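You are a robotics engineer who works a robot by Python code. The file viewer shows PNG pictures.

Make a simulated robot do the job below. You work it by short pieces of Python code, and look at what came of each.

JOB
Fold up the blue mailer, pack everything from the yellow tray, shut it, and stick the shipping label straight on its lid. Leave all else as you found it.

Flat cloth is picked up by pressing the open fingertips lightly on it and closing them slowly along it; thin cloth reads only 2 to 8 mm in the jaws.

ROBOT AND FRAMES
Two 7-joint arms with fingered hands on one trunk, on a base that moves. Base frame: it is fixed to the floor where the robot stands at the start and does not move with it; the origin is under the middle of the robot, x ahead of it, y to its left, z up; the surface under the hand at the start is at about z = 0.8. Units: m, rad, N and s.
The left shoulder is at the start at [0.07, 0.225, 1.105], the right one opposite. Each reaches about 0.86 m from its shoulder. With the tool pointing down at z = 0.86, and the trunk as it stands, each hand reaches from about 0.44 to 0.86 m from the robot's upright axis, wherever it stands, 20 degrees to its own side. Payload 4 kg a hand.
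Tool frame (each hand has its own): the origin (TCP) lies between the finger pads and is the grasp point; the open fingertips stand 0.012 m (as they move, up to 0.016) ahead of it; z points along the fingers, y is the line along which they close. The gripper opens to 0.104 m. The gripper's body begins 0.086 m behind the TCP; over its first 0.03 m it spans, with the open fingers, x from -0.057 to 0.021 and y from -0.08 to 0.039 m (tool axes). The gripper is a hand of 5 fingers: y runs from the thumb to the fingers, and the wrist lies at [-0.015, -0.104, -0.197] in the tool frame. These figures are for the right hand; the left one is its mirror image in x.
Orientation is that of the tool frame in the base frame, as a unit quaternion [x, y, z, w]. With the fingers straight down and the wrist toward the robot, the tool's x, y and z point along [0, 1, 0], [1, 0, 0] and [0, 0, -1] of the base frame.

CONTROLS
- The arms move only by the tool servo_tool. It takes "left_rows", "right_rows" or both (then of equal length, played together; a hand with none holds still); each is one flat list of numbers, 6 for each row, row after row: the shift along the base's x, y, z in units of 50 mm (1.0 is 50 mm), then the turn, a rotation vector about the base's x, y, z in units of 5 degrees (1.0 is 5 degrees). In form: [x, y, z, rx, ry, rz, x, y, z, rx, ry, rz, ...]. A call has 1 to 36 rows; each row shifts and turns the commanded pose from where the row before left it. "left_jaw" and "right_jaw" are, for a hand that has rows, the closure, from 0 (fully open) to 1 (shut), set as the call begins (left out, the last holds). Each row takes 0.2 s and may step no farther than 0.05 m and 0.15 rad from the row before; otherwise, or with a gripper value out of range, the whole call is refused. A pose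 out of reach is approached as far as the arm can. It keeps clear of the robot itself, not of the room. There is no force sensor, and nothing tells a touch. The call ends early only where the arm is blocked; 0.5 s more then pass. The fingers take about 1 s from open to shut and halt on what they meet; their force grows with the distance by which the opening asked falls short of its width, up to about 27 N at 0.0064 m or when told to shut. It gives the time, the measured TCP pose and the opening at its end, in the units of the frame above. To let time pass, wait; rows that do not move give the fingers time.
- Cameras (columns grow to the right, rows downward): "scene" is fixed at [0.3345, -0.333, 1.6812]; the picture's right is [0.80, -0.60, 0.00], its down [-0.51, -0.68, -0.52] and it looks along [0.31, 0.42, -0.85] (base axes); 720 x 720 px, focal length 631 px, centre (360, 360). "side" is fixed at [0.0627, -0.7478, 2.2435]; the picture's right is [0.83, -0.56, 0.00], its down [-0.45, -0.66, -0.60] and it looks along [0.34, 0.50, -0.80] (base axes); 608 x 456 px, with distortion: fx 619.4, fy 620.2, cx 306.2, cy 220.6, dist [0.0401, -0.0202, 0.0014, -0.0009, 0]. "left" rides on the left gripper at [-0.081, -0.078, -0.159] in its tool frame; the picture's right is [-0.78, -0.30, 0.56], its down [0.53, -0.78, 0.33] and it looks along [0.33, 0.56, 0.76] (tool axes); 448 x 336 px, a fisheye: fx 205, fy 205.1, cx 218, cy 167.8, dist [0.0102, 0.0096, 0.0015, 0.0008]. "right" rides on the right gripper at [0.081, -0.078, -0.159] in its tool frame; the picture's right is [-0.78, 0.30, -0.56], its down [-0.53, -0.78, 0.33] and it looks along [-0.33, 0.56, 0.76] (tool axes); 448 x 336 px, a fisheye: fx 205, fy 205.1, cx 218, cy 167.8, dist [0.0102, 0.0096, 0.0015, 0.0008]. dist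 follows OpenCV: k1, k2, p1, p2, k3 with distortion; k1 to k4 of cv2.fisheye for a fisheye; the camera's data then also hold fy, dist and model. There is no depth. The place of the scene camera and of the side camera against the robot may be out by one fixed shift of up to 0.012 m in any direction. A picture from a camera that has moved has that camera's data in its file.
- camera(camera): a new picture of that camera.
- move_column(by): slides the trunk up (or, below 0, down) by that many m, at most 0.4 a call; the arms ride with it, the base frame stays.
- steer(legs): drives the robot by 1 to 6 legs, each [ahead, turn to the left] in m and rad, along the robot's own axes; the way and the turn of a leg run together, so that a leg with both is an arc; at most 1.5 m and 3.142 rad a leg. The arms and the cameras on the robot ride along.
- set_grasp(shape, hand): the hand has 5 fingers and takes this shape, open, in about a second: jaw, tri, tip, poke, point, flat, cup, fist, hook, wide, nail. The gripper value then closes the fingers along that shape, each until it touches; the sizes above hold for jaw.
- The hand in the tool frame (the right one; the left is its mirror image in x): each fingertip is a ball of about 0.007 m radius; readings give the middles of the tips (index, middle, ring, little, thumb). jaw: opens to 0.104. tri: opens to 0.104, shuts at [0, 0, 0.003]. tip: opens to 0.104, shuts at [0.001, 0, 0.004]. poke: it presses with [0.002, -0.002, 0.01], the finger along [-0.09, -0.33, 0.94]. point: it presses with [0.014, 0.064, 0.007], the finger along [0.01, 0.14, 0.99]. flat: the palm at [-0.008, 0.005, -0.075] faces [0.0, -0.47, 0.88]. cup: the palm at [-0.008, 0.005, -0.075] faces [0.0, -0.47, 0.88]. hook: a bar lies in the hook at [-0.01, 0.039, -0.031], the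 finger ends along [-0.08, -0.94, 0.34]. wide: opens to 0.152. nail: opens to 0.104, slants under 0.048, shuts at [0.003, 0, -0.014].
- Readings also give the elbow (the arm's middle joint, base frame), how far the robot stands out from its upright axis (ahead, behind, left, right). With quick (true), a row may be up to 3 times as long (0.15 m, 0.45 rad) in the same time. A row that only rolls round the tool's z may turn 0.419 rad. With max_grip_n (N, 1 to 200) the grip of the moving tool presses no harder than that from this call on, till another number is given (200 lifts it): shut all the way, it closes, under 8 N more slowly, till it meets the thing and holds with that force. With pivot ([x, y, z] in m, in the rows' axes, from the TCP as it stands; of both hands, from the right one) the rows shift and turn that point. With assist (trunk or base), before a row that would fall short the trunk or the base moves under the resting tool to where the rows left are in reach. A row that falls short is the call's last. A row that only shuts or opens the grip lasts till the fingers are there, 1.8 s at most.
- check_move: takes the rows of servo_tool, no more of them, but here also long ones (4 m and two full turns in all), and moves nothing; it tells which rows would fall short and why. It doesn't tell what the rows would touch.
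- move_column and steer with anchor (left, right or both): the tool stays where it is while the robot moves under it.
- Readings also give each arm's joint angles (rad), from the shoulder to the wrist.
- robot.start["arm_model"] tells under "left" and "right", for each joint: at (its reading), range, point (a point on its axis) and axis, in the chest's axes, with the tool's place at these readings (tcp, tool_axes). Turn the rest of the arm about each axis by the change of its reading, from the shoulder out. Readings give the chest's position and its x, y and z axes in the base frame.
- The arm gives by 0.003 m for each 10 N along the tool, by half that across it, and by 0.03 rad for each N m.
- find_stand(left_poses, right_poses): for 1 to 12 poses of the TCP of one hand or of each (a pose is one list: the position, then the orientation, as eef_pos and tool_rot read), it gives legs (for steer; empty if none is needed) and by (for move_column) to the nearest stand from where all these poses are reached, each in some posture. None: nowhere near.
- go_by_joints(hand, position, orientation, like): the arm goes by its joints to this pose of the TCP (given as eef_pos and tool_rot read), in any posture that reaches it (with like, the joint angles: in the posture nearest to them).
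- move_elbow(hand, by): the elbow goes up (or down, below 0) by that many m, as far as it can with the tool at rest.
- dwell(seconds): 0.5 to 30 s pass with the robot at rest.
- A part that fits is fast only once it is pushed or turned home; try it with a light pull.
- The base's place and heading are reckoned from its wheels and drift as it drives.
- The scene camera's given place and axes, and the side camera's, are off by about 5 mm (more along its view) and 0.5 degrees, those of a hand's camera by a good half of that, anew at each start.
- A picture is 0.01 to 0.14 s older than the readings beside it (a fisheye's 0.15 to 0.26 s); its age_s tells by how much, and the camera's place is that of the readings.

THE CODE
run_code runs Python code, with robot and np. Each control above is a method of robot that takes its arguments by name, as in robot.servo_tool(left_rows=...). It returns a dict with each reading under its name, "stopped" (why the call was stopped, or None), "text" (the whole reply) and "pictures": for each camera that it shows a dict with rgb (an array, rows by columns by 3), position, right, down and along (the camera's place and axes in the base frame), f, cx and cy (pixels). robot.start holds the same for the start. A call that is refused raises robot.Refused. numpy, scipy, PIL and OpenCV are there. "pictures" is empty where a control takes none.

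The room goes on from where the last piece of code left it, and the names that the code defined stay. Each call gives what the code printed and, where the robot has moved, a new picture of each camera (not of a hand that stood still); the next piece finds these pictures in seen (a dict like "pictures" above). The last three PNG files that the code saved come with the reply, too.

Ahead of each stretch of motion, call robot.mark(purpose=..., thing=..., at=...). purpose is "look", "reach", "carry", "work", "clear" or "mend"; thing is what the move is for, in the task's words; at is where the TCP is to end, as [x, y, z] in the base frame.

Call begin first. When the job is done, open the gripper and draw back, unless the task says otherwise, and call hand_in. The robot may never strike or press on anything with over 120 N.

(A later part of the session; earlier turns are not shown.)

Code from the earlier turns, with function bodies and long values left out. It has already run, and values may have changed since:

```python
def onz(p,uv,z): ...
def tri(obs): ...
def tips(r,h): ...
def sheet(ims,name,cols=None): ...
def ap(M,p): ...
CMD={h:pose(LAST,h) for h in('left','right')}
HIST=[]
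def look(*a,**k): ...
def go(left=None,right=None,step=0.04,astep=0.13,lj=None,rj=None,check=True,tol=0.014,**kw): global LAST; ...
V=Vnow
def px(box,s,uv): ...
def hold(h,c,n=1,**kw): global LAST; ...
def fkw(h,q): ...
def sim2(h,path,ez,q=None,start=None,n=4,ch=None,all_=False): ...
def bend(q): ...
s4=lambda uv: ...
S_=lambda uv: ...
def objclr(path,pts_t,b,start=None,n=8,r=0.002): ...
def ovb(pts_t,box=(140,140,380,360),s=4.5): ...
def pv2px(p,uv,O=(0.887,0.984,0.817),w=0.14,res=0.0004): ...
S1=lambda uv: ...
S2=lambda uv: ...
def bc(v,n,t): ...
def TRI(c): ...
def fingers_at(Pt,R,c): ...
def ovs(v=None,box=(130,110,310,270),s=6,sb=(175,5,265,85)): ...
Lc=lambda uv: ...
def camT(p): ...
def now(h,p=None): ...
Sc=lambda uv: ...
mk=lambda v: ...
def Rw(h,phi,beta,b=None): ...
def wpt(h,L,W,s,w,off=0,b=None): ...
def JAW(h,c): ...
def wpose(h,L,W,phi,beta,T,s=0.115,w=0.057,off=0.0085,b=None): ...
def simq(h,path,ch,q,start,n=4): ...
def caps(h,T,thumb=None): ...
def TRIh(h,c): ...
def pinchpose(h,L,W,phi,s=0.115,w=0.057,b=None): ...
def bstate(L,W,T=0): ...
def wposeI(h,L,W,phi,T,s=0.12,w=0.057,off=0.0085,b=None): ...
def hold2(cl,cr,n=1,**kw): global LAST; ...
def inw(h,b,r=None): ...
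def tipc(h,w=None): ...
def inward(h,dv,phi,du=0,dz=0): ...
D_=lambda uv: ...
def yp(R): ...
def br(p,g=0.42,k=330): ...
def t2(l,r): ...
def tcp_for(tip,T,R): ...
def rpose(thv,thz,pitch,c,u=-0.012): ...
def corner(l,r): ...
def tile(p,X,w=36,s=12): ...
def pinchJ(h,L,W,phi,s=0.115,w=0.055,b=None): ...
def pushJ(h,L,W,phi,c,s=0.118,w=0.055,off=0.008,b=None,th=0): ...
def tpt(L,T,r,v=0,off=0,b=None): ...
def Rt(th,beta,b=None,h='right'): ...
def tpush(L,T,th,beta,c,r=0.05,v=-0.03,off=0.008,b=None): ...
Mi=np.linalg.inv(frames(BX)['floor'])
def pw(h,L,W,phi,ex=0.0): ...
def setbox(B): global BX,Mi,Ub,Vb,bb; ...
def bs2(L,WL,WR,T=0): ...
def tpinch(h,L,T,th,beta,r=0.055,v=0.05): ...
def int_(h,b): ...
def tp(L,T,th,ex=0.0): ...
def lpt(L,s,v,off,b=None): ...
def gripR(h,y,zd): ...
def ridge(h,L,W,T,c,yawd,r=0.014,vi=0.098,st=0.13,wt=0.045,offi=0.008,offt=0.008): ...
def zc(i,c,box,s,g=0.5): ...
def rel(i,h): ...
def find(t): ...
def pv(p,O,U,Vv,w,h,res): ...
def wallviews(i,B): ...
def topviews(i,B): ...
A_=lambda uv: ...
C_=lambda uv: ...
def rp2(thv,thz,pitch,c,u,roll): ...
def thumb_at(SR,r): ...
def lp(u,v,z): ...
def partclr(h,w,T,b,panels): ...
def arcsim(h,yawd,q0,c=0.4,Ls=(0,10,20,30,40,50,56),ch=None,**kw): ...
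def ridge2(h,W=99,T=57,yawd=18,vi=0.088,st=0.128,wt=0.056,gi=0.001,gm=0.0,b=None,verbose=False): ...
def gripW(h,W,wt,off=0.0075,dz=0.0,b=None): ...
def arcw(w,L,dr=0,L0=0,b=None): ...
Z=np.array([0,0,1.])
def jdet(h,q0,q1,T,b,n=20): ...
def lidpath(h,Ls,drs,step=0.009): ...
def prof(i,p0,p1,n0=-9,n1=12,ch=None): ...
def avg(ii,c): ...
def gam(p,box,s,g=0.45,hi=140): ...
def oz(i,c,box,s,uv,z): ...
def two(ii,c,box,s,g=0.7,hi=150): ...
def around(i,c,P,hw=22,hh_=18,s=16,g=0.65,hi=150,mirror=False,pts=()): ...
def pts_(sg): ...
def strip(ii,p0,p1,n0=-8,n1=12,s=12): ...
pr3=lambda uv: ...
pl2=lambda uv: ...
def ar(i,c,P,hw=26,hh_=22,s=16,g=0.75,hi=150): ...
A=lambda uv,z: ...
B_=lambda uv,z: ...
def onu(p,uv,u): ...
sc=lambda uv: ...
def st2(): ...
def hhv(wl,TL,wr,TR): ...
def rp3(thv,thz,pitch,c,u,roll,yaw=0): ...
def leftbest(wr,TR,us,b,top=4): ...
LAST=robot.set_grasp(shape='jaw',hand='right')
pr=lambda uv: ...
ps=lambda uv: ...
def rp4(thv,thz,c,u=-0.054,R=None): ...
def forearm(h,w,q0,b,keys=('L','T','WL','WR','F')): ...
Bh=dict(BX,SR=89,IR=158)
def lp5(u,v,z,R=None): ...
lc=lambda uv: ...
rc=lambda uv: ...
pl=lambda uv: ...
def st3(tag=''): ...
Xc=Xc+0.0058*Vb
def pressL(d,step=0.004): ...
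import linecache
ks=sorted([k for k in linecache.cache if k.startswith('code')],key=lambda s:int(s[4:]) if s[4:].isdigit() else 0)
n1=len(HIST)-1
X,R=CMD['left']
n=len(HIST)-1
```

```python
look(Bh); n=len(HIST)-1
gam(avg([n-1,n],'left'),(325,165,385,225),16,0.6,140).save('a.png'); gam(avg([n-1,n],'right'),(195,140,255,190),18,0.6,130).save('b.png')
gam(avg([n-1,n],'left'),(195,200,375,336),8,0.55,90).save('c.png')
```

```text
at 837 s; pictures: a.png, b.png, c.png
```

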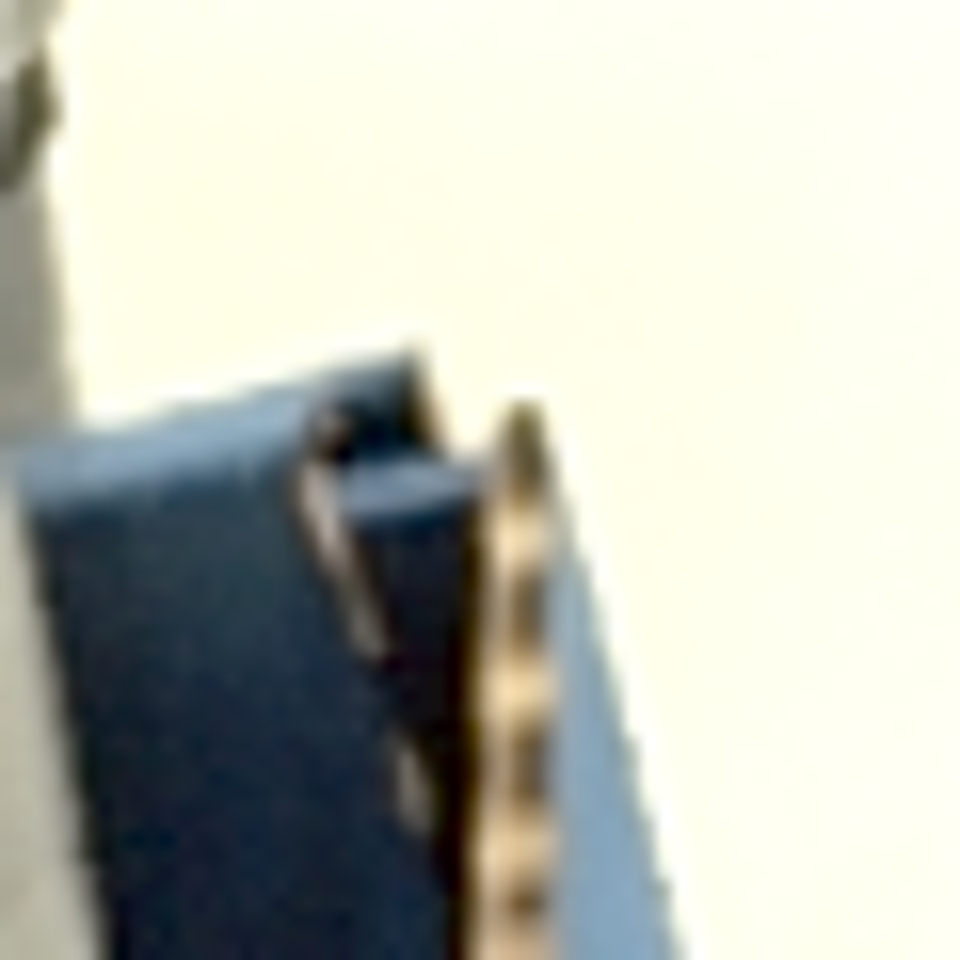

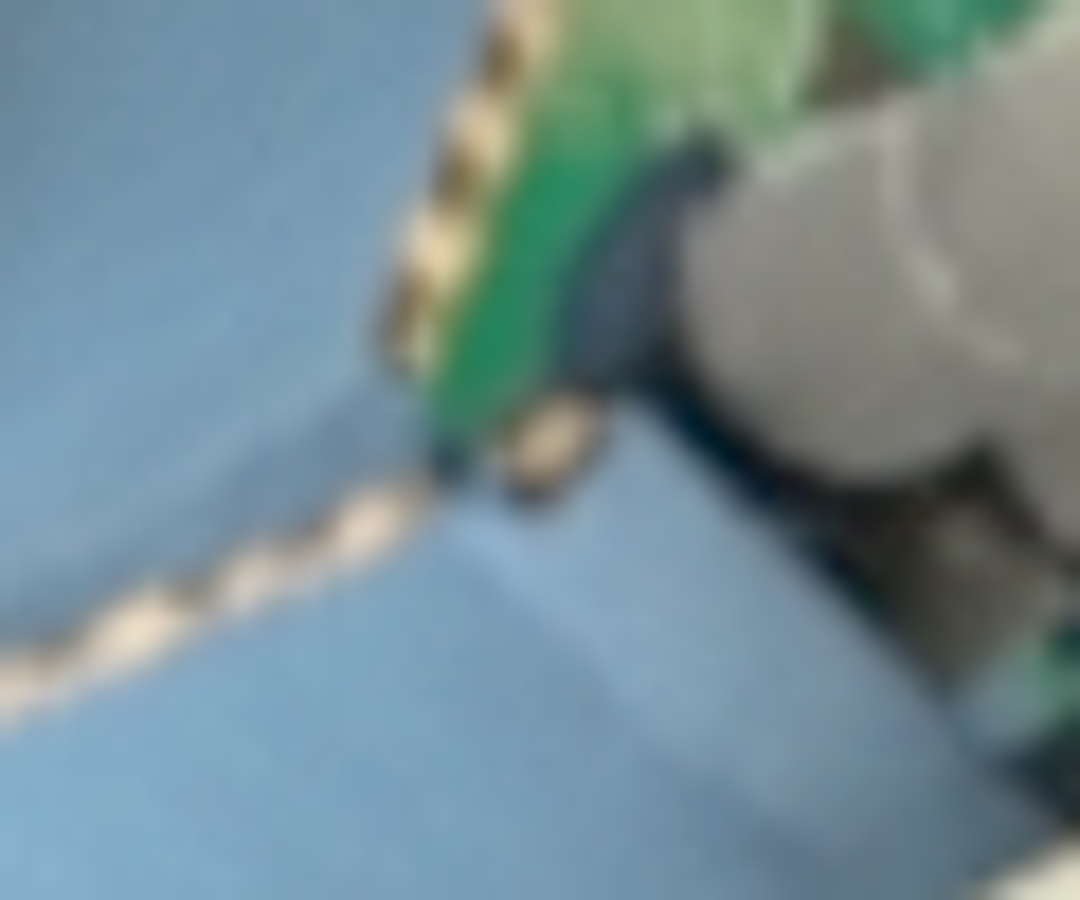

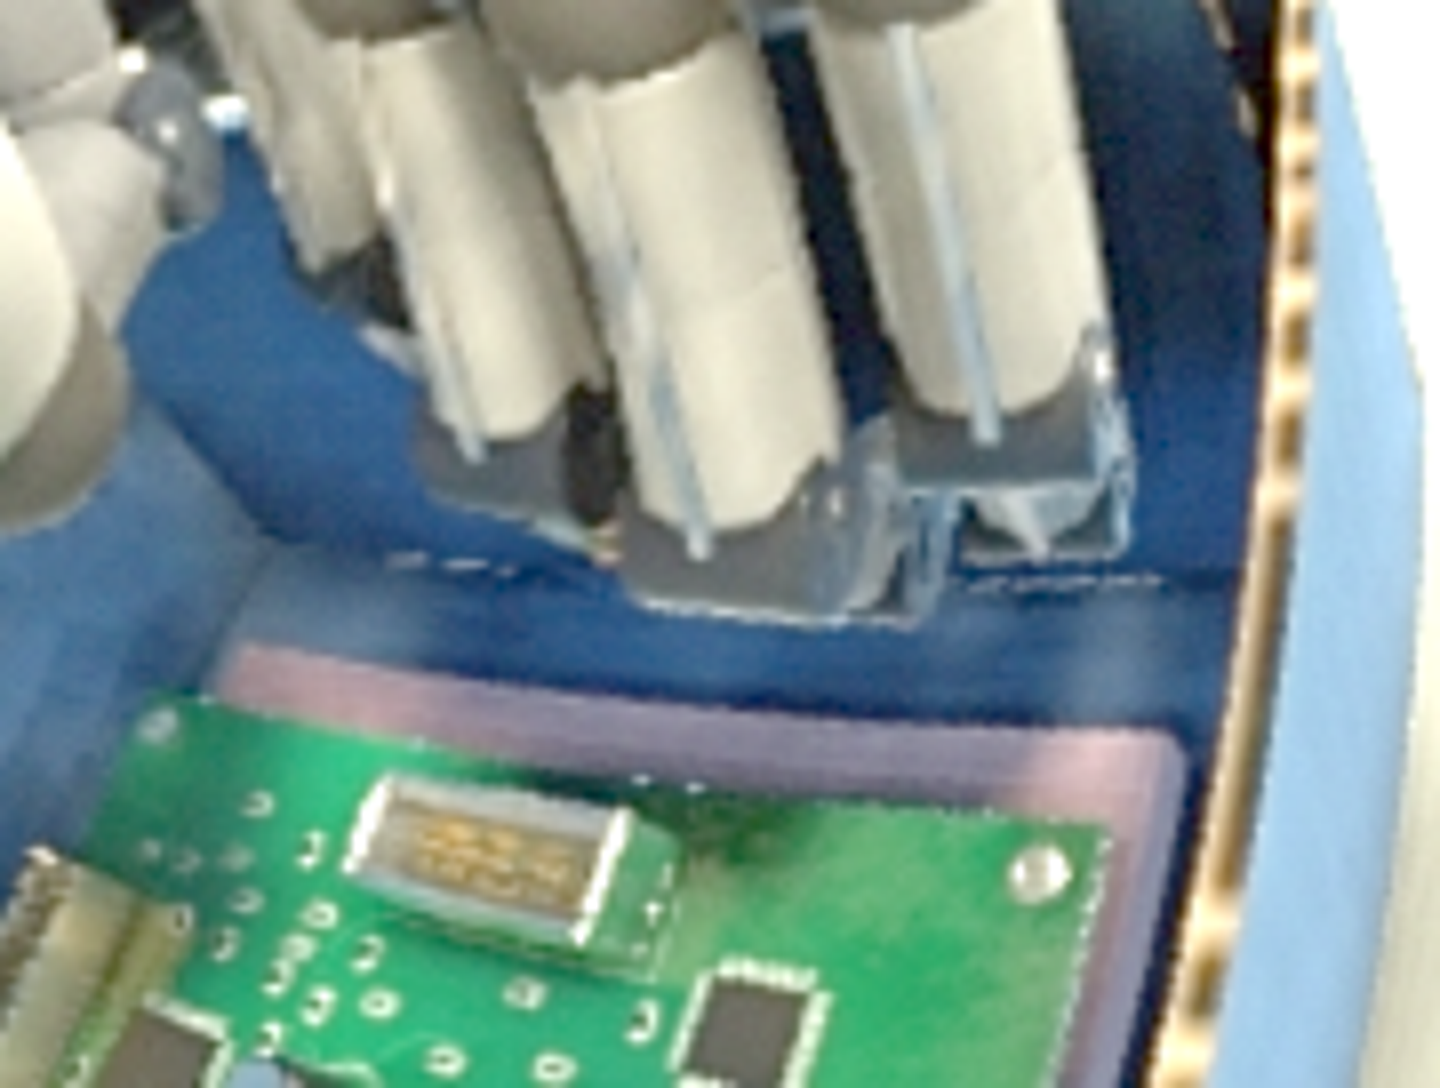

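```python
lc=lambda uv:(V['left'],px((325,165),16,uv)); rc=lambda uv:(V['right'],px((195,140),18,uv))
Q={}
for nm,o in(('inner',[lc((300,440)),rc((615,388))]),('outer',[lc((415,345)),rc((440,490))]),('F',[lc((520,400)),rc((405,370))])):
    X,e=tri(o); Q[nm]=ap(Mi,X); print(nm,np.round(Q[nm],4),np.round(e,1).tolist())
pl=lambda uv:px((195,200),8,uv)
print('top',np.round(ap(Mi,onz(V['left'],pl((230,128)),0.801+Q['inner'][2])),4))
for uv,z in(((262,530),0.803),((450,563),0.803),((1060,582),0.803),((1235,575),0.803),((242,645),0.816),((1170,730),0.816),((1112,830),0.819),((160,695),0.819)): print(uv,np.round(ap(Mi,onz(V['left'],pl(uv),z)),4))
print(np.round(ap(Mi,onz(V['right'],(162,194.5),0.801)),4))
gam(avg([n-1,n],'right'),(150,130,300,280),7,0.6,150).save('a.png')
```

```text
inner [-0.0878 -0.1149  0.0893] [[-0.5, -0.1], [-0.4, -0.2]]
outer [-0.0918 -0.1222  0.0858] [[-0.5, -0.1], [-0.4, -0.2]]
F [-0.0955 -0.1182  0.0854] [[-1.3, -0.2], [-1.1, -0.7]]
top [ 0.0245 -0.1186  0.0893]
(262, 530) [ 0.0916 -0.1101  0.002 ]
(450, 563) [ 0.048  -0.1062  0.002 ]
(1060, 582) [-0.0478 -0.1032  0.002 ]
(1235, 575) [-0.0694 -0.1026  0.002 ]
(242, 645) [ 0.0689 -0.0833  0.015 ]
(1170, 730) [-0.0681 -0.0796  0.015 ]
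(1112, 830) [-0.0648 -0.0681  0.018 ]
(160, 695) [ 0.0774 -0.0718  0.018 ]
[-0.0886 -0.1194  0.    ]
at 837 s; pictures: a.png
```

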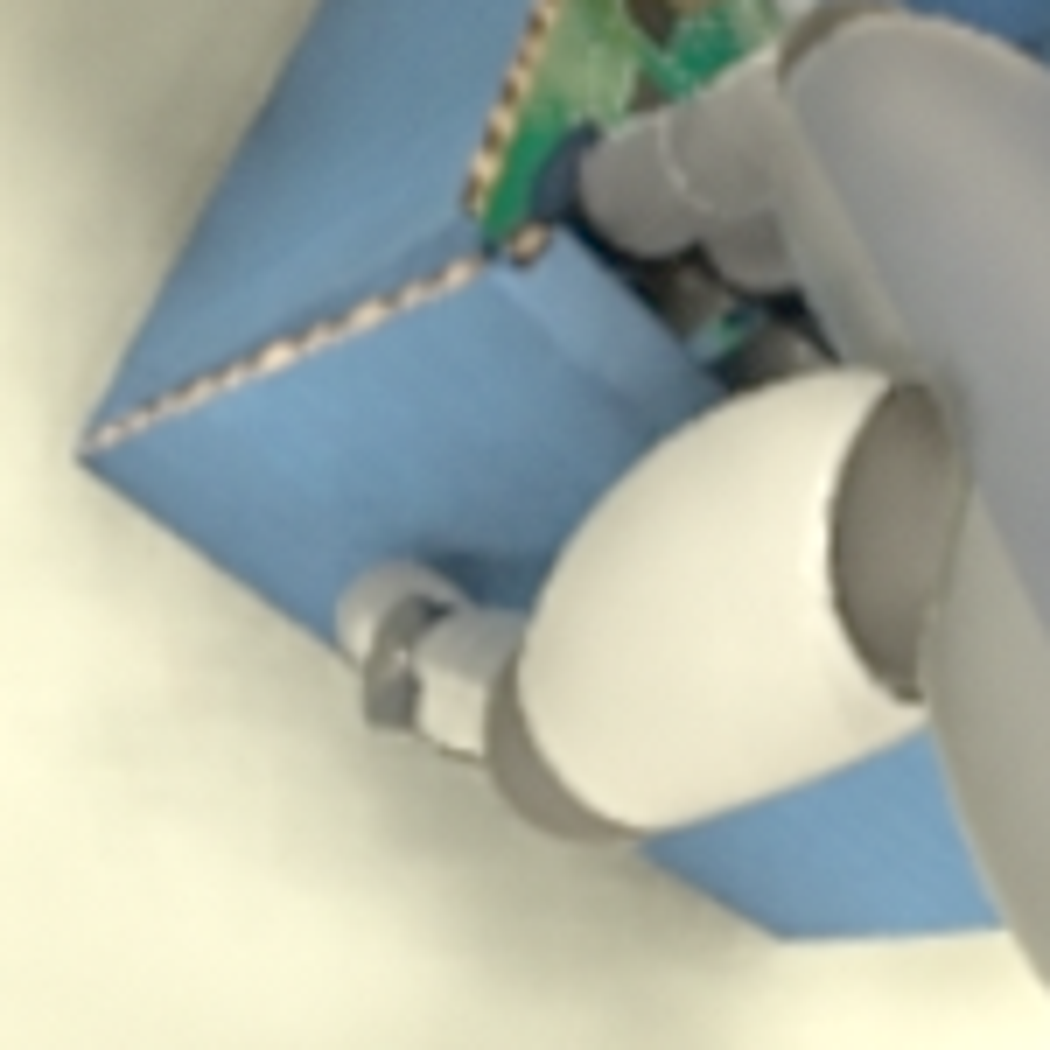

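```python
from PIL import ImageDraw
ts=[(i,HIST[i][0]['time_s']) for i in range(len(HIST))]
idx=[i for i in range(150,len(HIST)) if i==len(HIST)-1 or HIST[i+1][0]['time_s']!=HIST[i][0]['time_s']]
print([(i,HIST[i][0]['time_s']) for i in idx],len(idx))
for cam,name in(('left','a.png'),('right','b.png')):
    ims=[]
    for i in idx[-56:]:
        im=gam(HIST[i][1][cam],(0,0,448,336),0.55,0.6,200); ImageDraw.Draw(im).text((3,3),'%d %.0f'%(i,HIST[i][0]['time_s']),fill=(255,0,0)); ims.append(im)
    sheet(ims,name,cols=8)
```

```text
[(150, 633.7), (152, 635.4), (153, 638.8), (154, 645.6), (155, 648.1), (157, 648.9), (158, 652.4), (159, 653.4), (160, 657.3), (161, 658.6), (162, 659.3), (163, 661.5), (164, 664.3), (165, 668.7), (166, 669.3), (167, 671.3), (168, 672.8), (169, 673.4), (170, 676.4), (171, 682.6), (172, 693.5), (173, 695.7), (174, 697.0), (175, 697.9), (176, 698.9), (177, 700.4), (178, 702.4), (179, 706.2), (180, 706.7), (181, 708.3), (182, 709.4), (183, 710.3), (184, 711.4), (185, 712.6), (187, 715.4), (188, 717.3), (189, 720.1), (191, 726.0), (192, 730.3), (194, 732.6), (196, 734.4), (197, 738.0), (200, 740.4), (201, 743.6), (204, 748.8), (206, 751.3), (208, 753.6), (211, 756.4), (213, 763.2), (215, 765.7), (216, 769.0), (218, 775.1), (220, 776.6), (222, 778.5), (224, 779.7), (226, 781.1), (228, 783.7), (230, 785.6), (232, 788.6), (234, 794.8), (236, 797.3), (238, 799.5), (240, 802.8), (242, 812.3), (244, 814.2), (246, 818.5), (248, 821.0), (250, 823.5), (252, 827.9), (254, 829.6), (260, 831.7), (262, 833.1), (264, 834.3), (267, 836.8)] 74
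at 837 s; pictures: a.png, b.png
```

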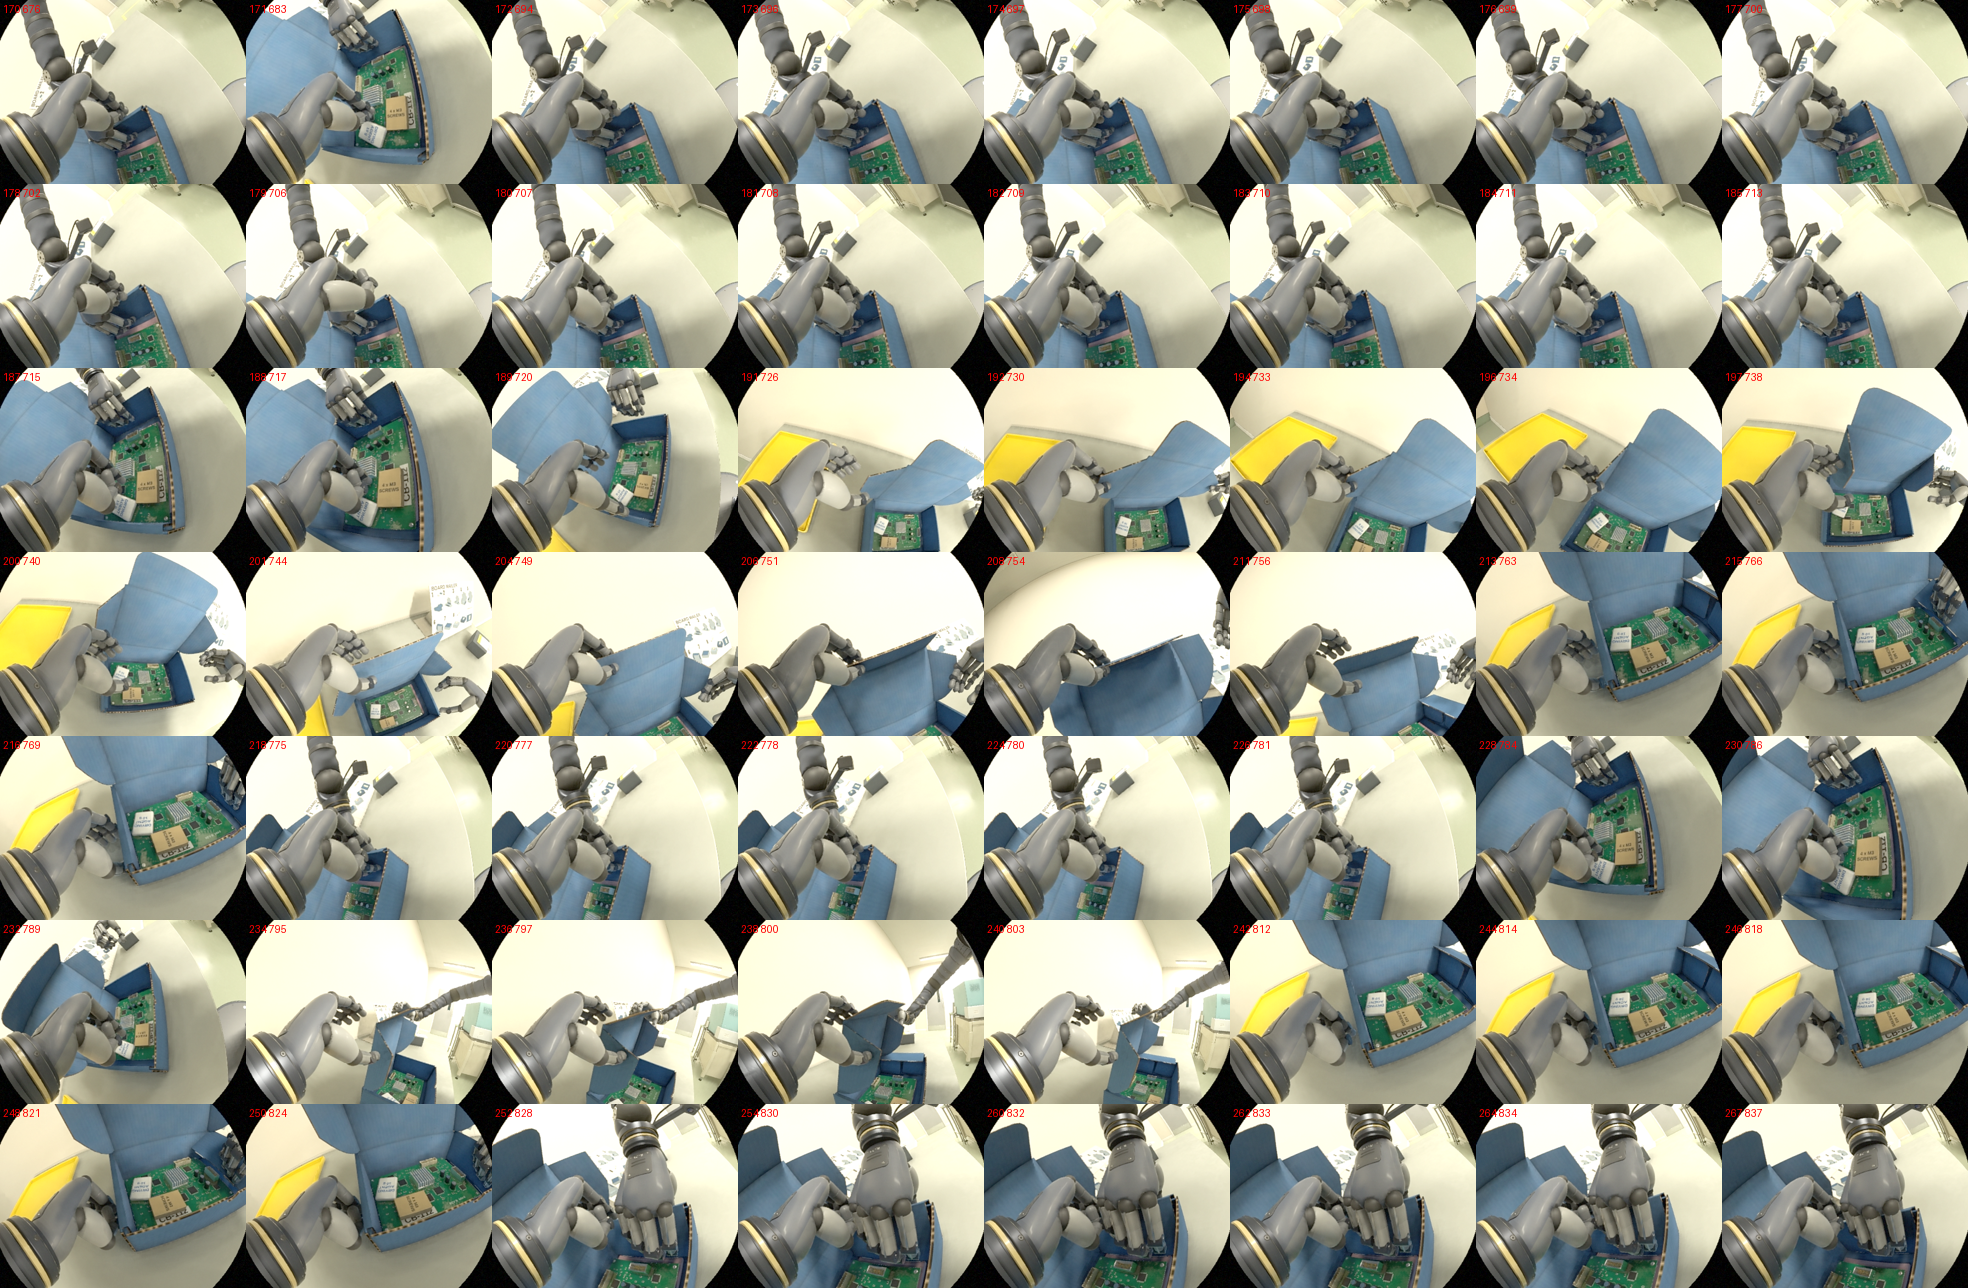

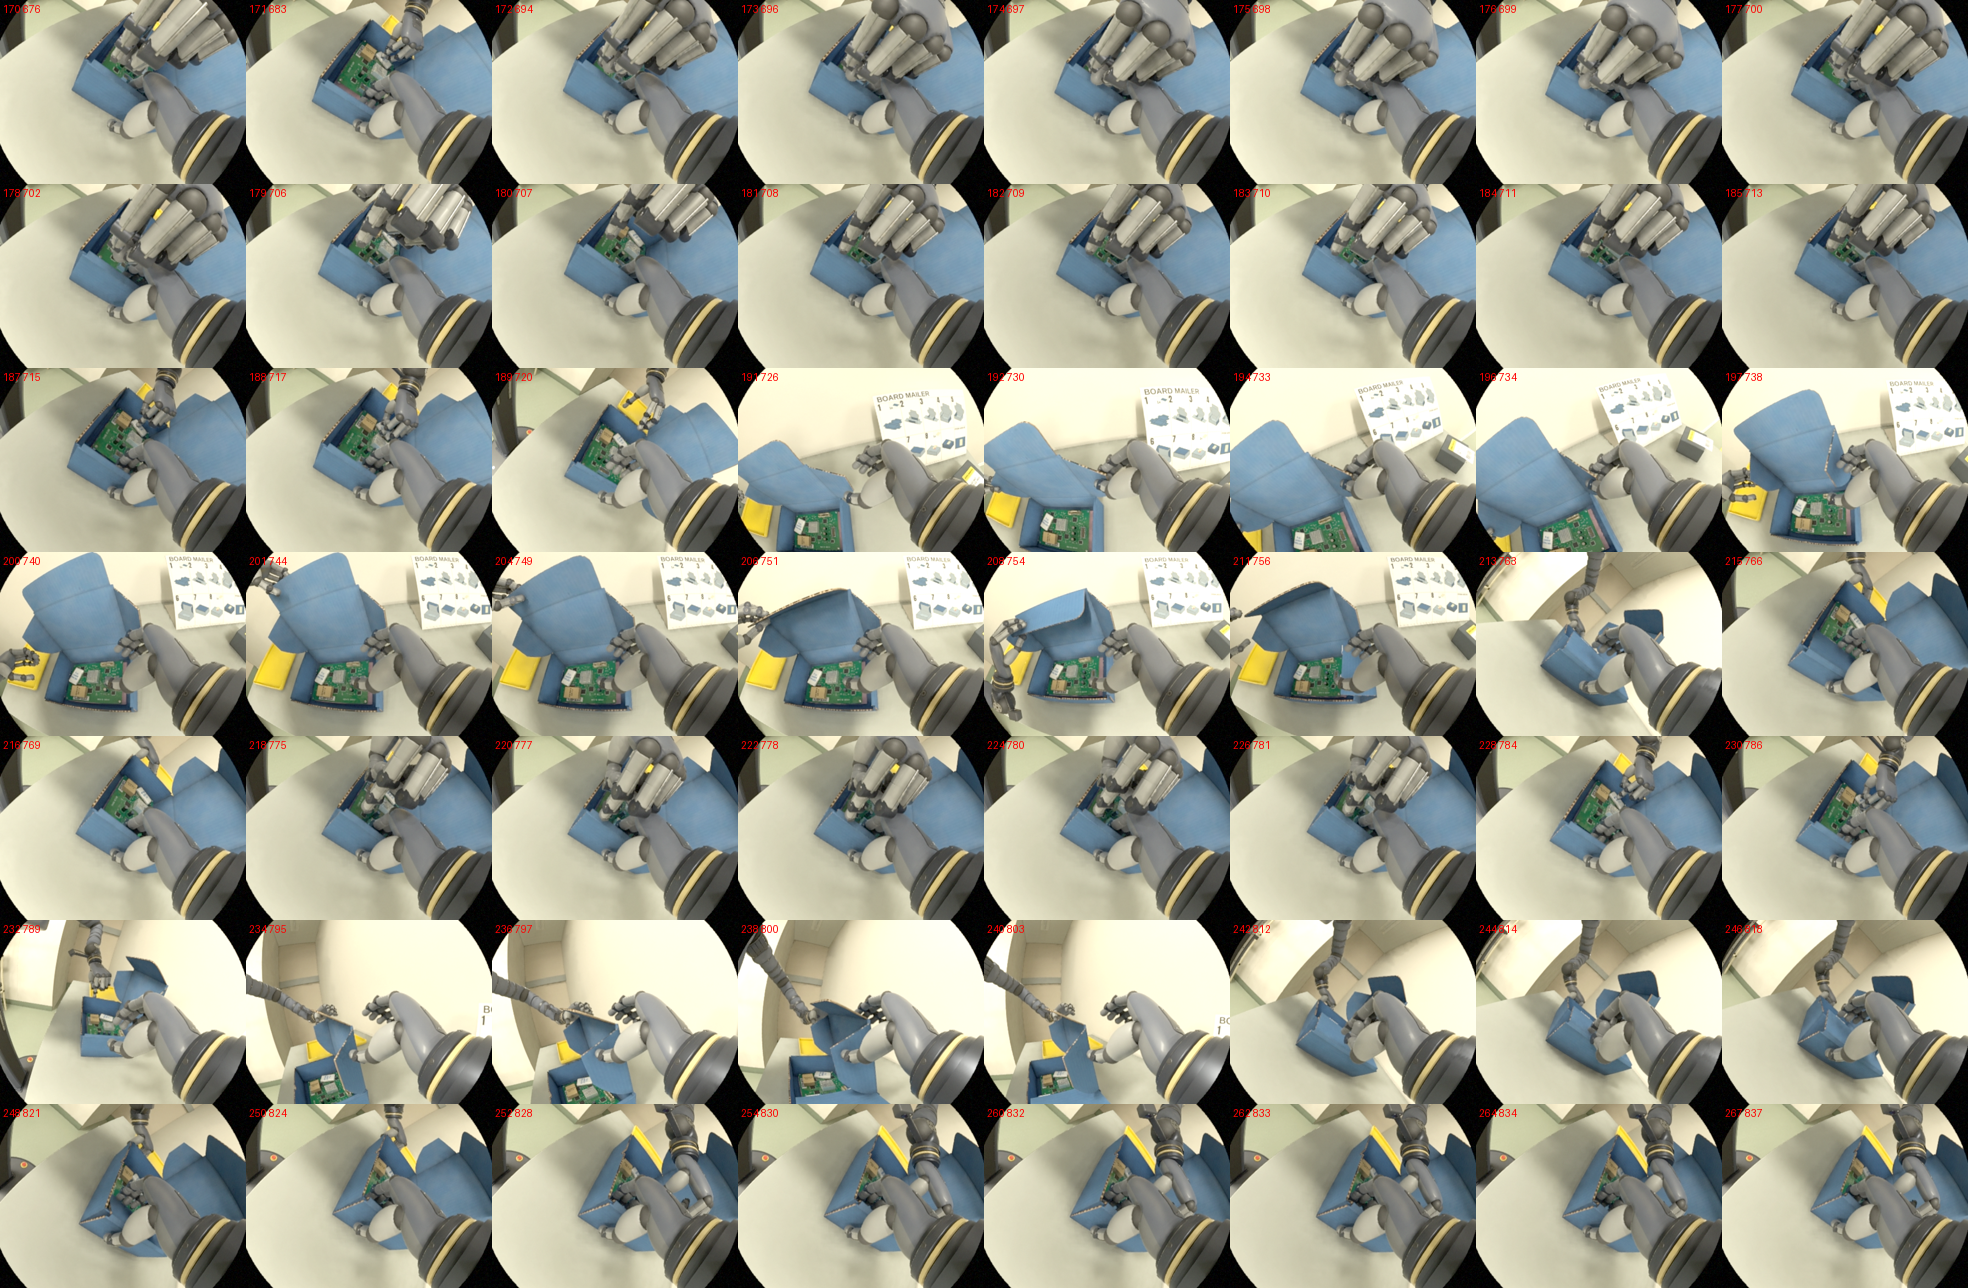

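```python
sheet([gam(avg([249,250],'left'),(205,215,275,285),9,0.6,150),gam(avg([229,230],'left'),(290,255,370,335),8,0.6,150),gam(avg([227,228],'left'),(280,235,360,315),8,0.6,150),
gam(avg([229,230],'right'),(150,130,220,200),9,0.6,150),gam(avg([231,232],'right'),(130,185,200,255),9,0.6,150),gam(avg([231,232],'left'),(250,65,320,135),9,0.6,150)],'a.png',cols=3)
sheet([gam(avg([i-1,i],'left'),(200,140,340,336),3.4,0.6,150) for i in(234,236,238,240)],'b.png')
```

```text
at 837 s; pictures: a.png, b.png
```

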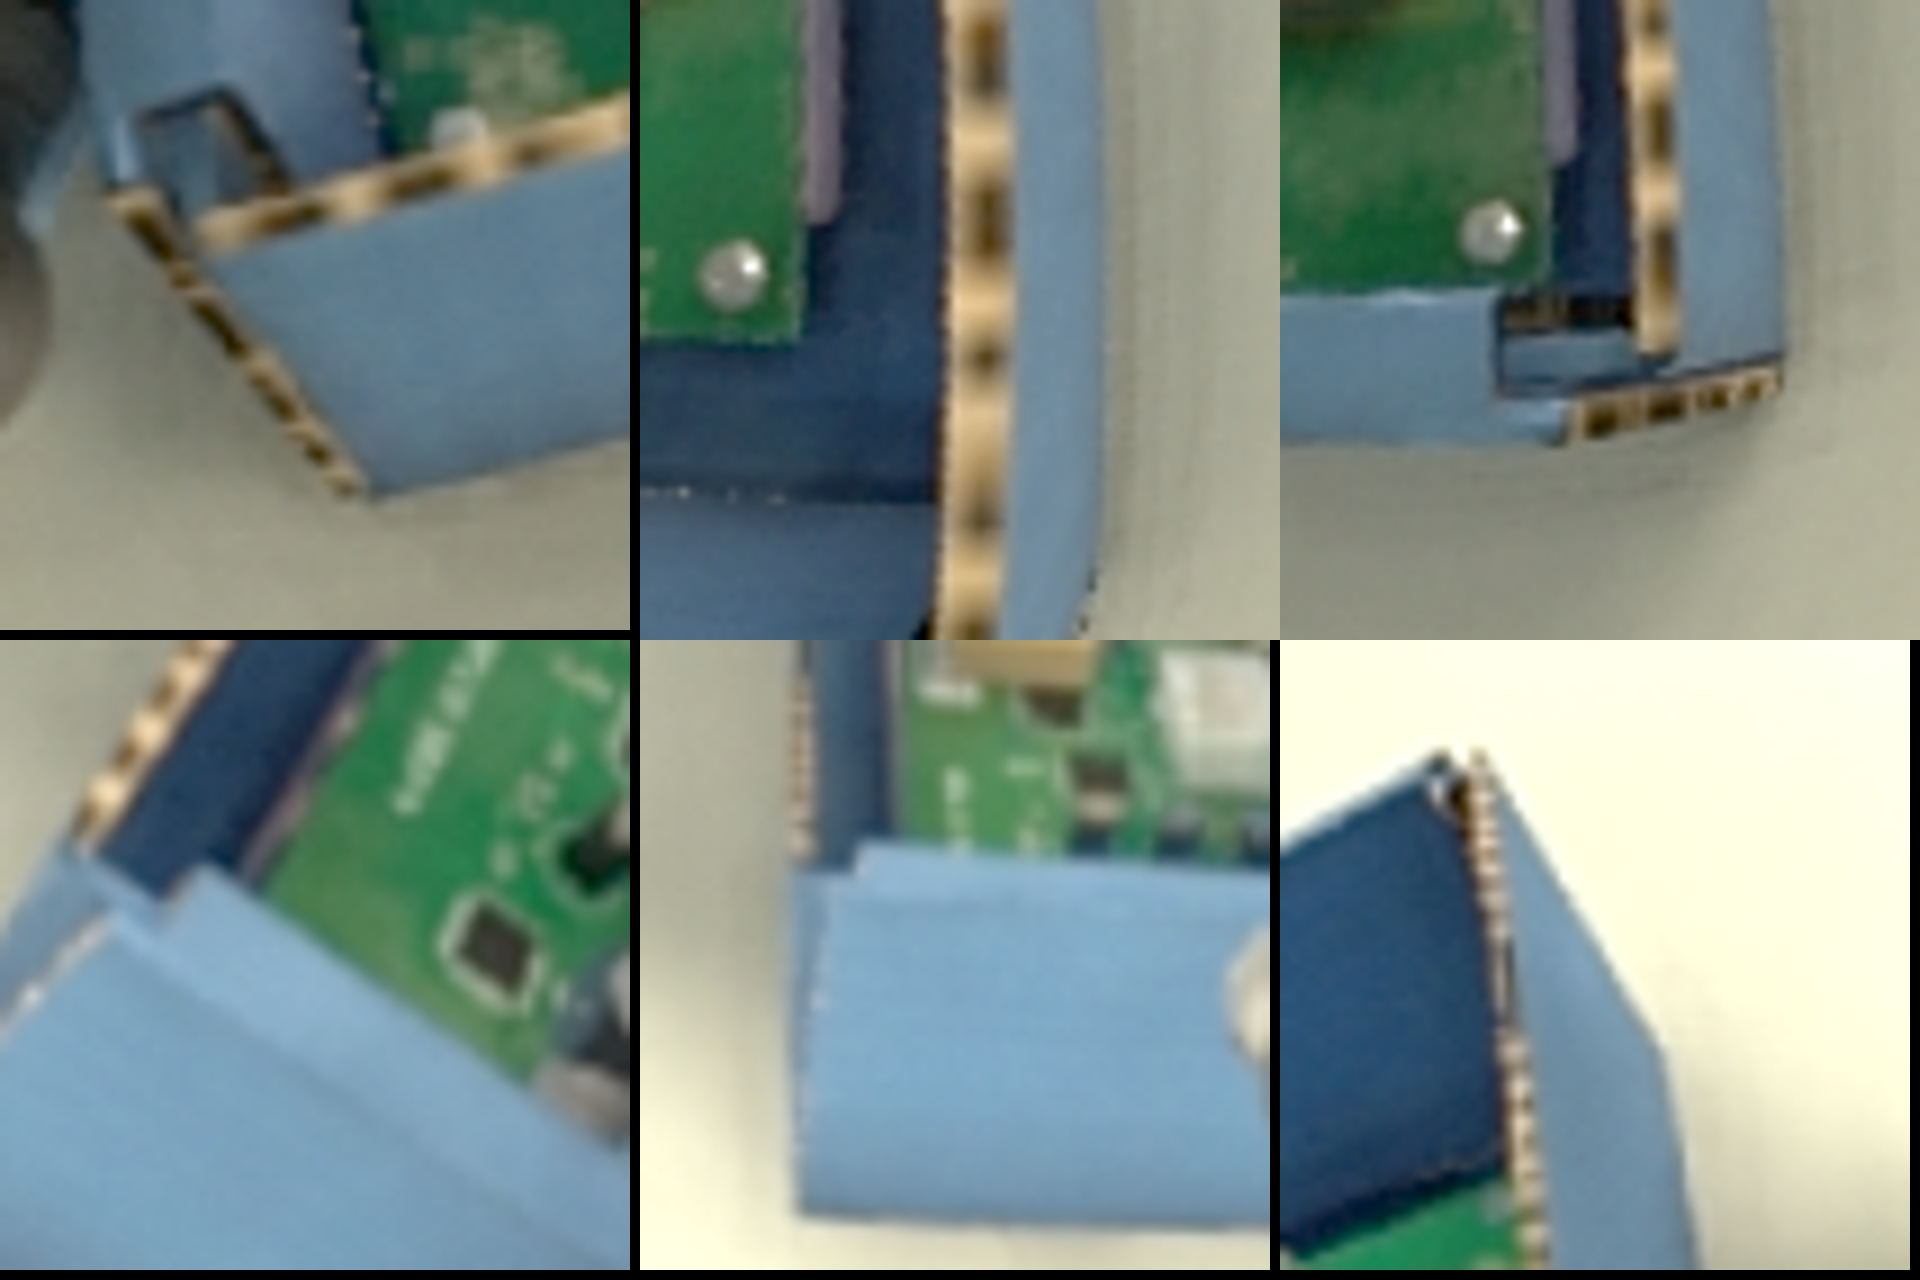

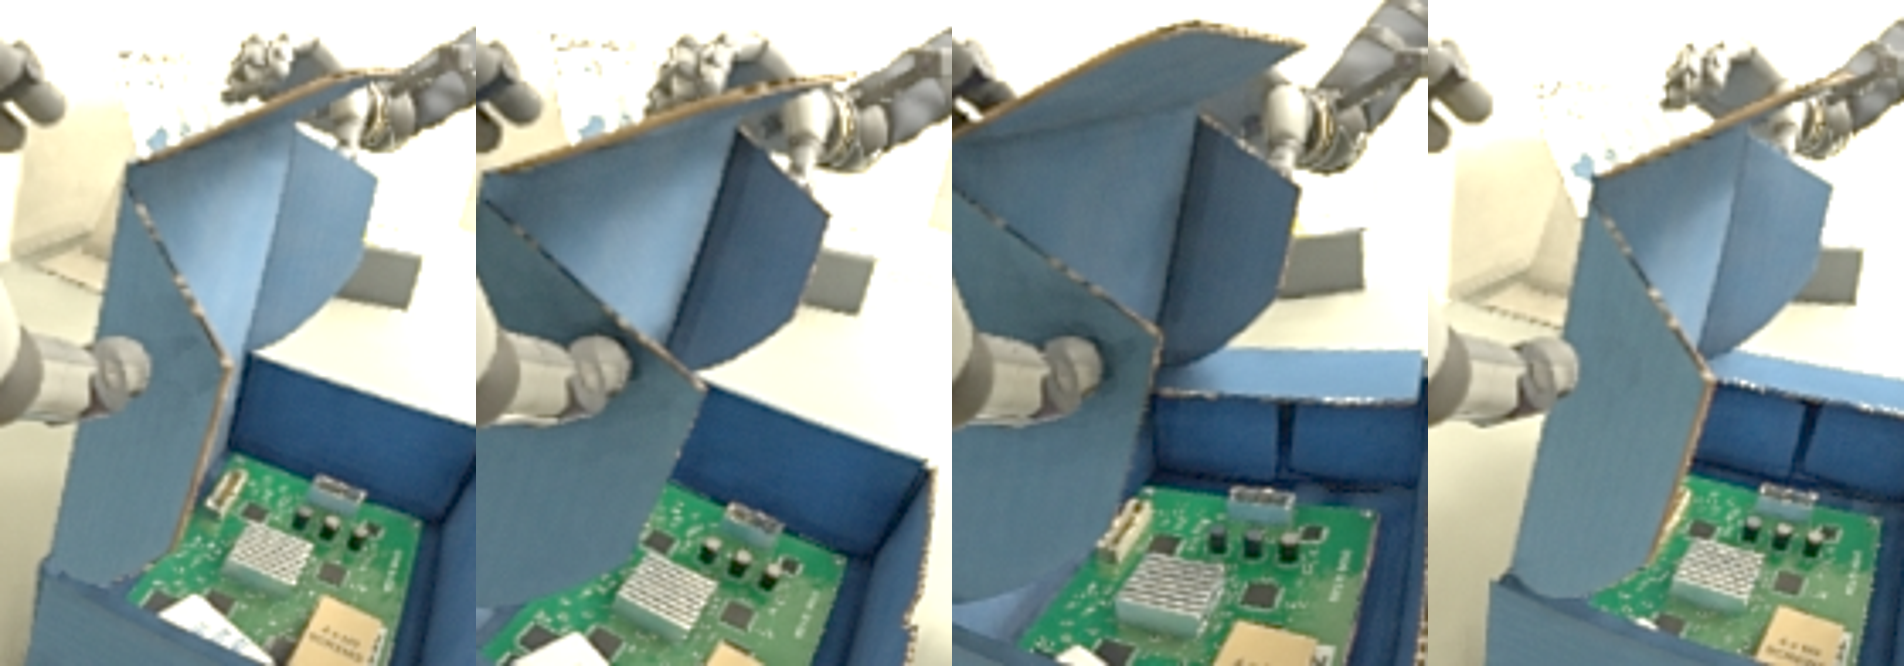

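```python
ims=[]
for i in(216,218,220,222,224,226,228,230):
    ii=[i-1,i] if HIST[i-1][0]['time_s']==HIST[i][0]['time_s'] else [i]
    im=gam(avg(ii,'right'),(150,145,190,185),12,0.6,150); ImageDraw.Draw(im).text((3,3),'%d %.0f'%(i,HIST[i][0]['time_s']),fill=(255,0,0)); ims.append(im)
    L_=HIST[i][0]; print(i,np.round(np.array(L_['right_fingertips'])[:,1],4),L_['right_eef_pos'],L_['left_eef_pos'])
sheet(ims,'a.png',cols=4)
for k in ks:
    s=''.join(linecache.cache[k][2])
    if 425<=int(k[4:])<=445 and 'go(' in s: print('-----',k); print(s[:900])
```

```text
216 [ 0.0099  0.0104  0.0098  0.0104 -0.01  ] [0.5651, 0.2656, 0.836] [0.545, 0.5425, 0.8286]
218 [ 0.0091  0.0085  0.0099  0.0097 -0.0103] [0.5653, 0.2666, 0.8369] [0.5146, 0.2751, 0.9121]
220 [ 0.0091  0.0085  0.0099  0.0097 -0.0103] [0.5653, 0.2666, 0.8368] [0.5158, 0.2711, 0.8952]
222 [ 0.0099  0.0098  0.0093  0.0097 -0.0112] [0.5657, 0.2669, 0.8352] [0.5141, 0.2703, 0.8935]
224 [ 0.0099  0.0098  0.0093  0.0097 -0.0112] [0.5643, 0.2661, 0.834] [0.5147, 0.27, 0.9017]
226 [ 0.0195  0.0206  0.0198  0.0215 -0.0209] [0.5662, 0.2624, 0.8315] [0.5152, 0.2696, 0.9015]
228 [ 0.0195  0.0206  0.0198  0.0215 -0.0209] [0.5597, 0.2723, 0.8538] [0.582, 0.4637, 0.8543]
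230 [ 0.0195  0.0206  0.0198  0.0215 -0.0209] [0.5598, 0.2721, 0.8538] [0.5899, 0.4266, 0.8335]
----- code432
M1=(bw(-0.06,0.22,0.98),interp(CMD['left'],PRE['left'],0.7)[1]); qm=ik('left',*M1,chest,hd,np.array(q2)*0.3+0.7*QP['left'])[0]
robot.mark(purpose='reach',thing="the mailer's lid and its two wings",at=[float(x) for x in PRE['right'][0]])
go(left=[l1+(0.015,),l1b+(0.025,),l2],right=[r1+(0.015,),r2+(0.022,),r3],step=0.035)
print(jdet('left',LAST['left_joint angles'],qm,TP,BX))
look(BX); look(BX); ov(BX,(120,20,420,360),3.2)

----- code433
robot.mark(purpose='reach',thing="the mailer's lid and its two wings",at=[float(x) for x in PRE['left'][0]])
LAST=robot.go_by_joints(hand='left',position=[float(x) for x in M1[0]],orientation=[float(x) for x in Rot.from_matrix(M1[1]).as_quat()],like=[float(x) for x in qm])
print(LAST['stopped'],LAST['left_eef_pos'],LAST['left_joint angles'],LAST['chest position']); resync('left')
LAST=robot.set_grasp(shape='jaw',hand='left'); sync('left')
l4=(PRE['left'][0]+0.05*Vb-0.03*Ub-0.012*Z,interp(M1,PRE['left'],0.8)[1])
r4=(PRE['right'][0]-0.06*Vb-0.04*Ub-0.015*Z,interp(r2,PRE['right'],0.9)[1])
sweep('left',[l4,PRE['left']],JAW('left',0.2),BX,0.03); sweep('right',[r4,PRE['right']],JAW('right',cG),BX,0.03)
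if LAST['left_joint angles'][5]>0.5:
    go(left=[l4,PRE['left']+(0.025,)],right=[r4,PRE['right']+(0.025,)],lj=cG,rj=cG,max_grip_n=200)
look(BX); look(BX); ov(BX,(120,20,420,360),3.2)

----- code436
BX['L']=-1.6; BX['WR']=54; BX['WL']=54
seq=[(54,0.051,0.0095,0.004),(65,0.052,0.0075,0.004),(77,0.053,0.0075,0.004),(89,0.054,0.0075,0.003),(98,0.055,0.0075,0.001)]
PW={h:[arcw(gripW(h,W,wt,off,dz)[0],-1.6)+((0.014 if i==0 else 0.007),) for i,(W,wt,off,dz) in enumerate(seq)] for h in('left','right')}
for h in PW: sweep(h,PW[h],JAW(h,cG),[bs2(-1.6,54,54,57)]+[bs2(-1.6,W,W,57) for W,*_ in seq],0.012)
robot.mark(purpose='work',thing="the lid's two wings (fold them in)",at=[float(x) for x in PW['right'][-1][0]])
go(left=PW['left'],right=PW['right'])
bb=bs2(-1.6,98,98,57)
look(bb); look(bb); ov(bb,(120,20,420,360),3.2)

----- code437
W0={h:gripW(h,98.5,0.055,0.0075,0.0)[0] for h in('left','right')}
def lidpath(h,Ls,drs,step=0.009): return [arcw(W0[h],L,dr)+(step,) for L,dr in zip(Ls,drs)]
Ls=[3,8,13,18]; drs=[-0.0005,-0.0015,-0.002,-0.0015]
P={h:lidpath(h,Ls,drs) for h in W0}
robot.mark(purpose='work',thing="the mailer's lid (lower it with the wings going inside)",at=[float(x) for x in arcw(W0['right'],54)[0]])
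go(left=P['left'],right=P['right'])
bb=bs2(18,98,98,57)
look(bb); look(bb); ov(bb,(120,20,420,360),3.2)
at 837 s; pictures: a.png
```

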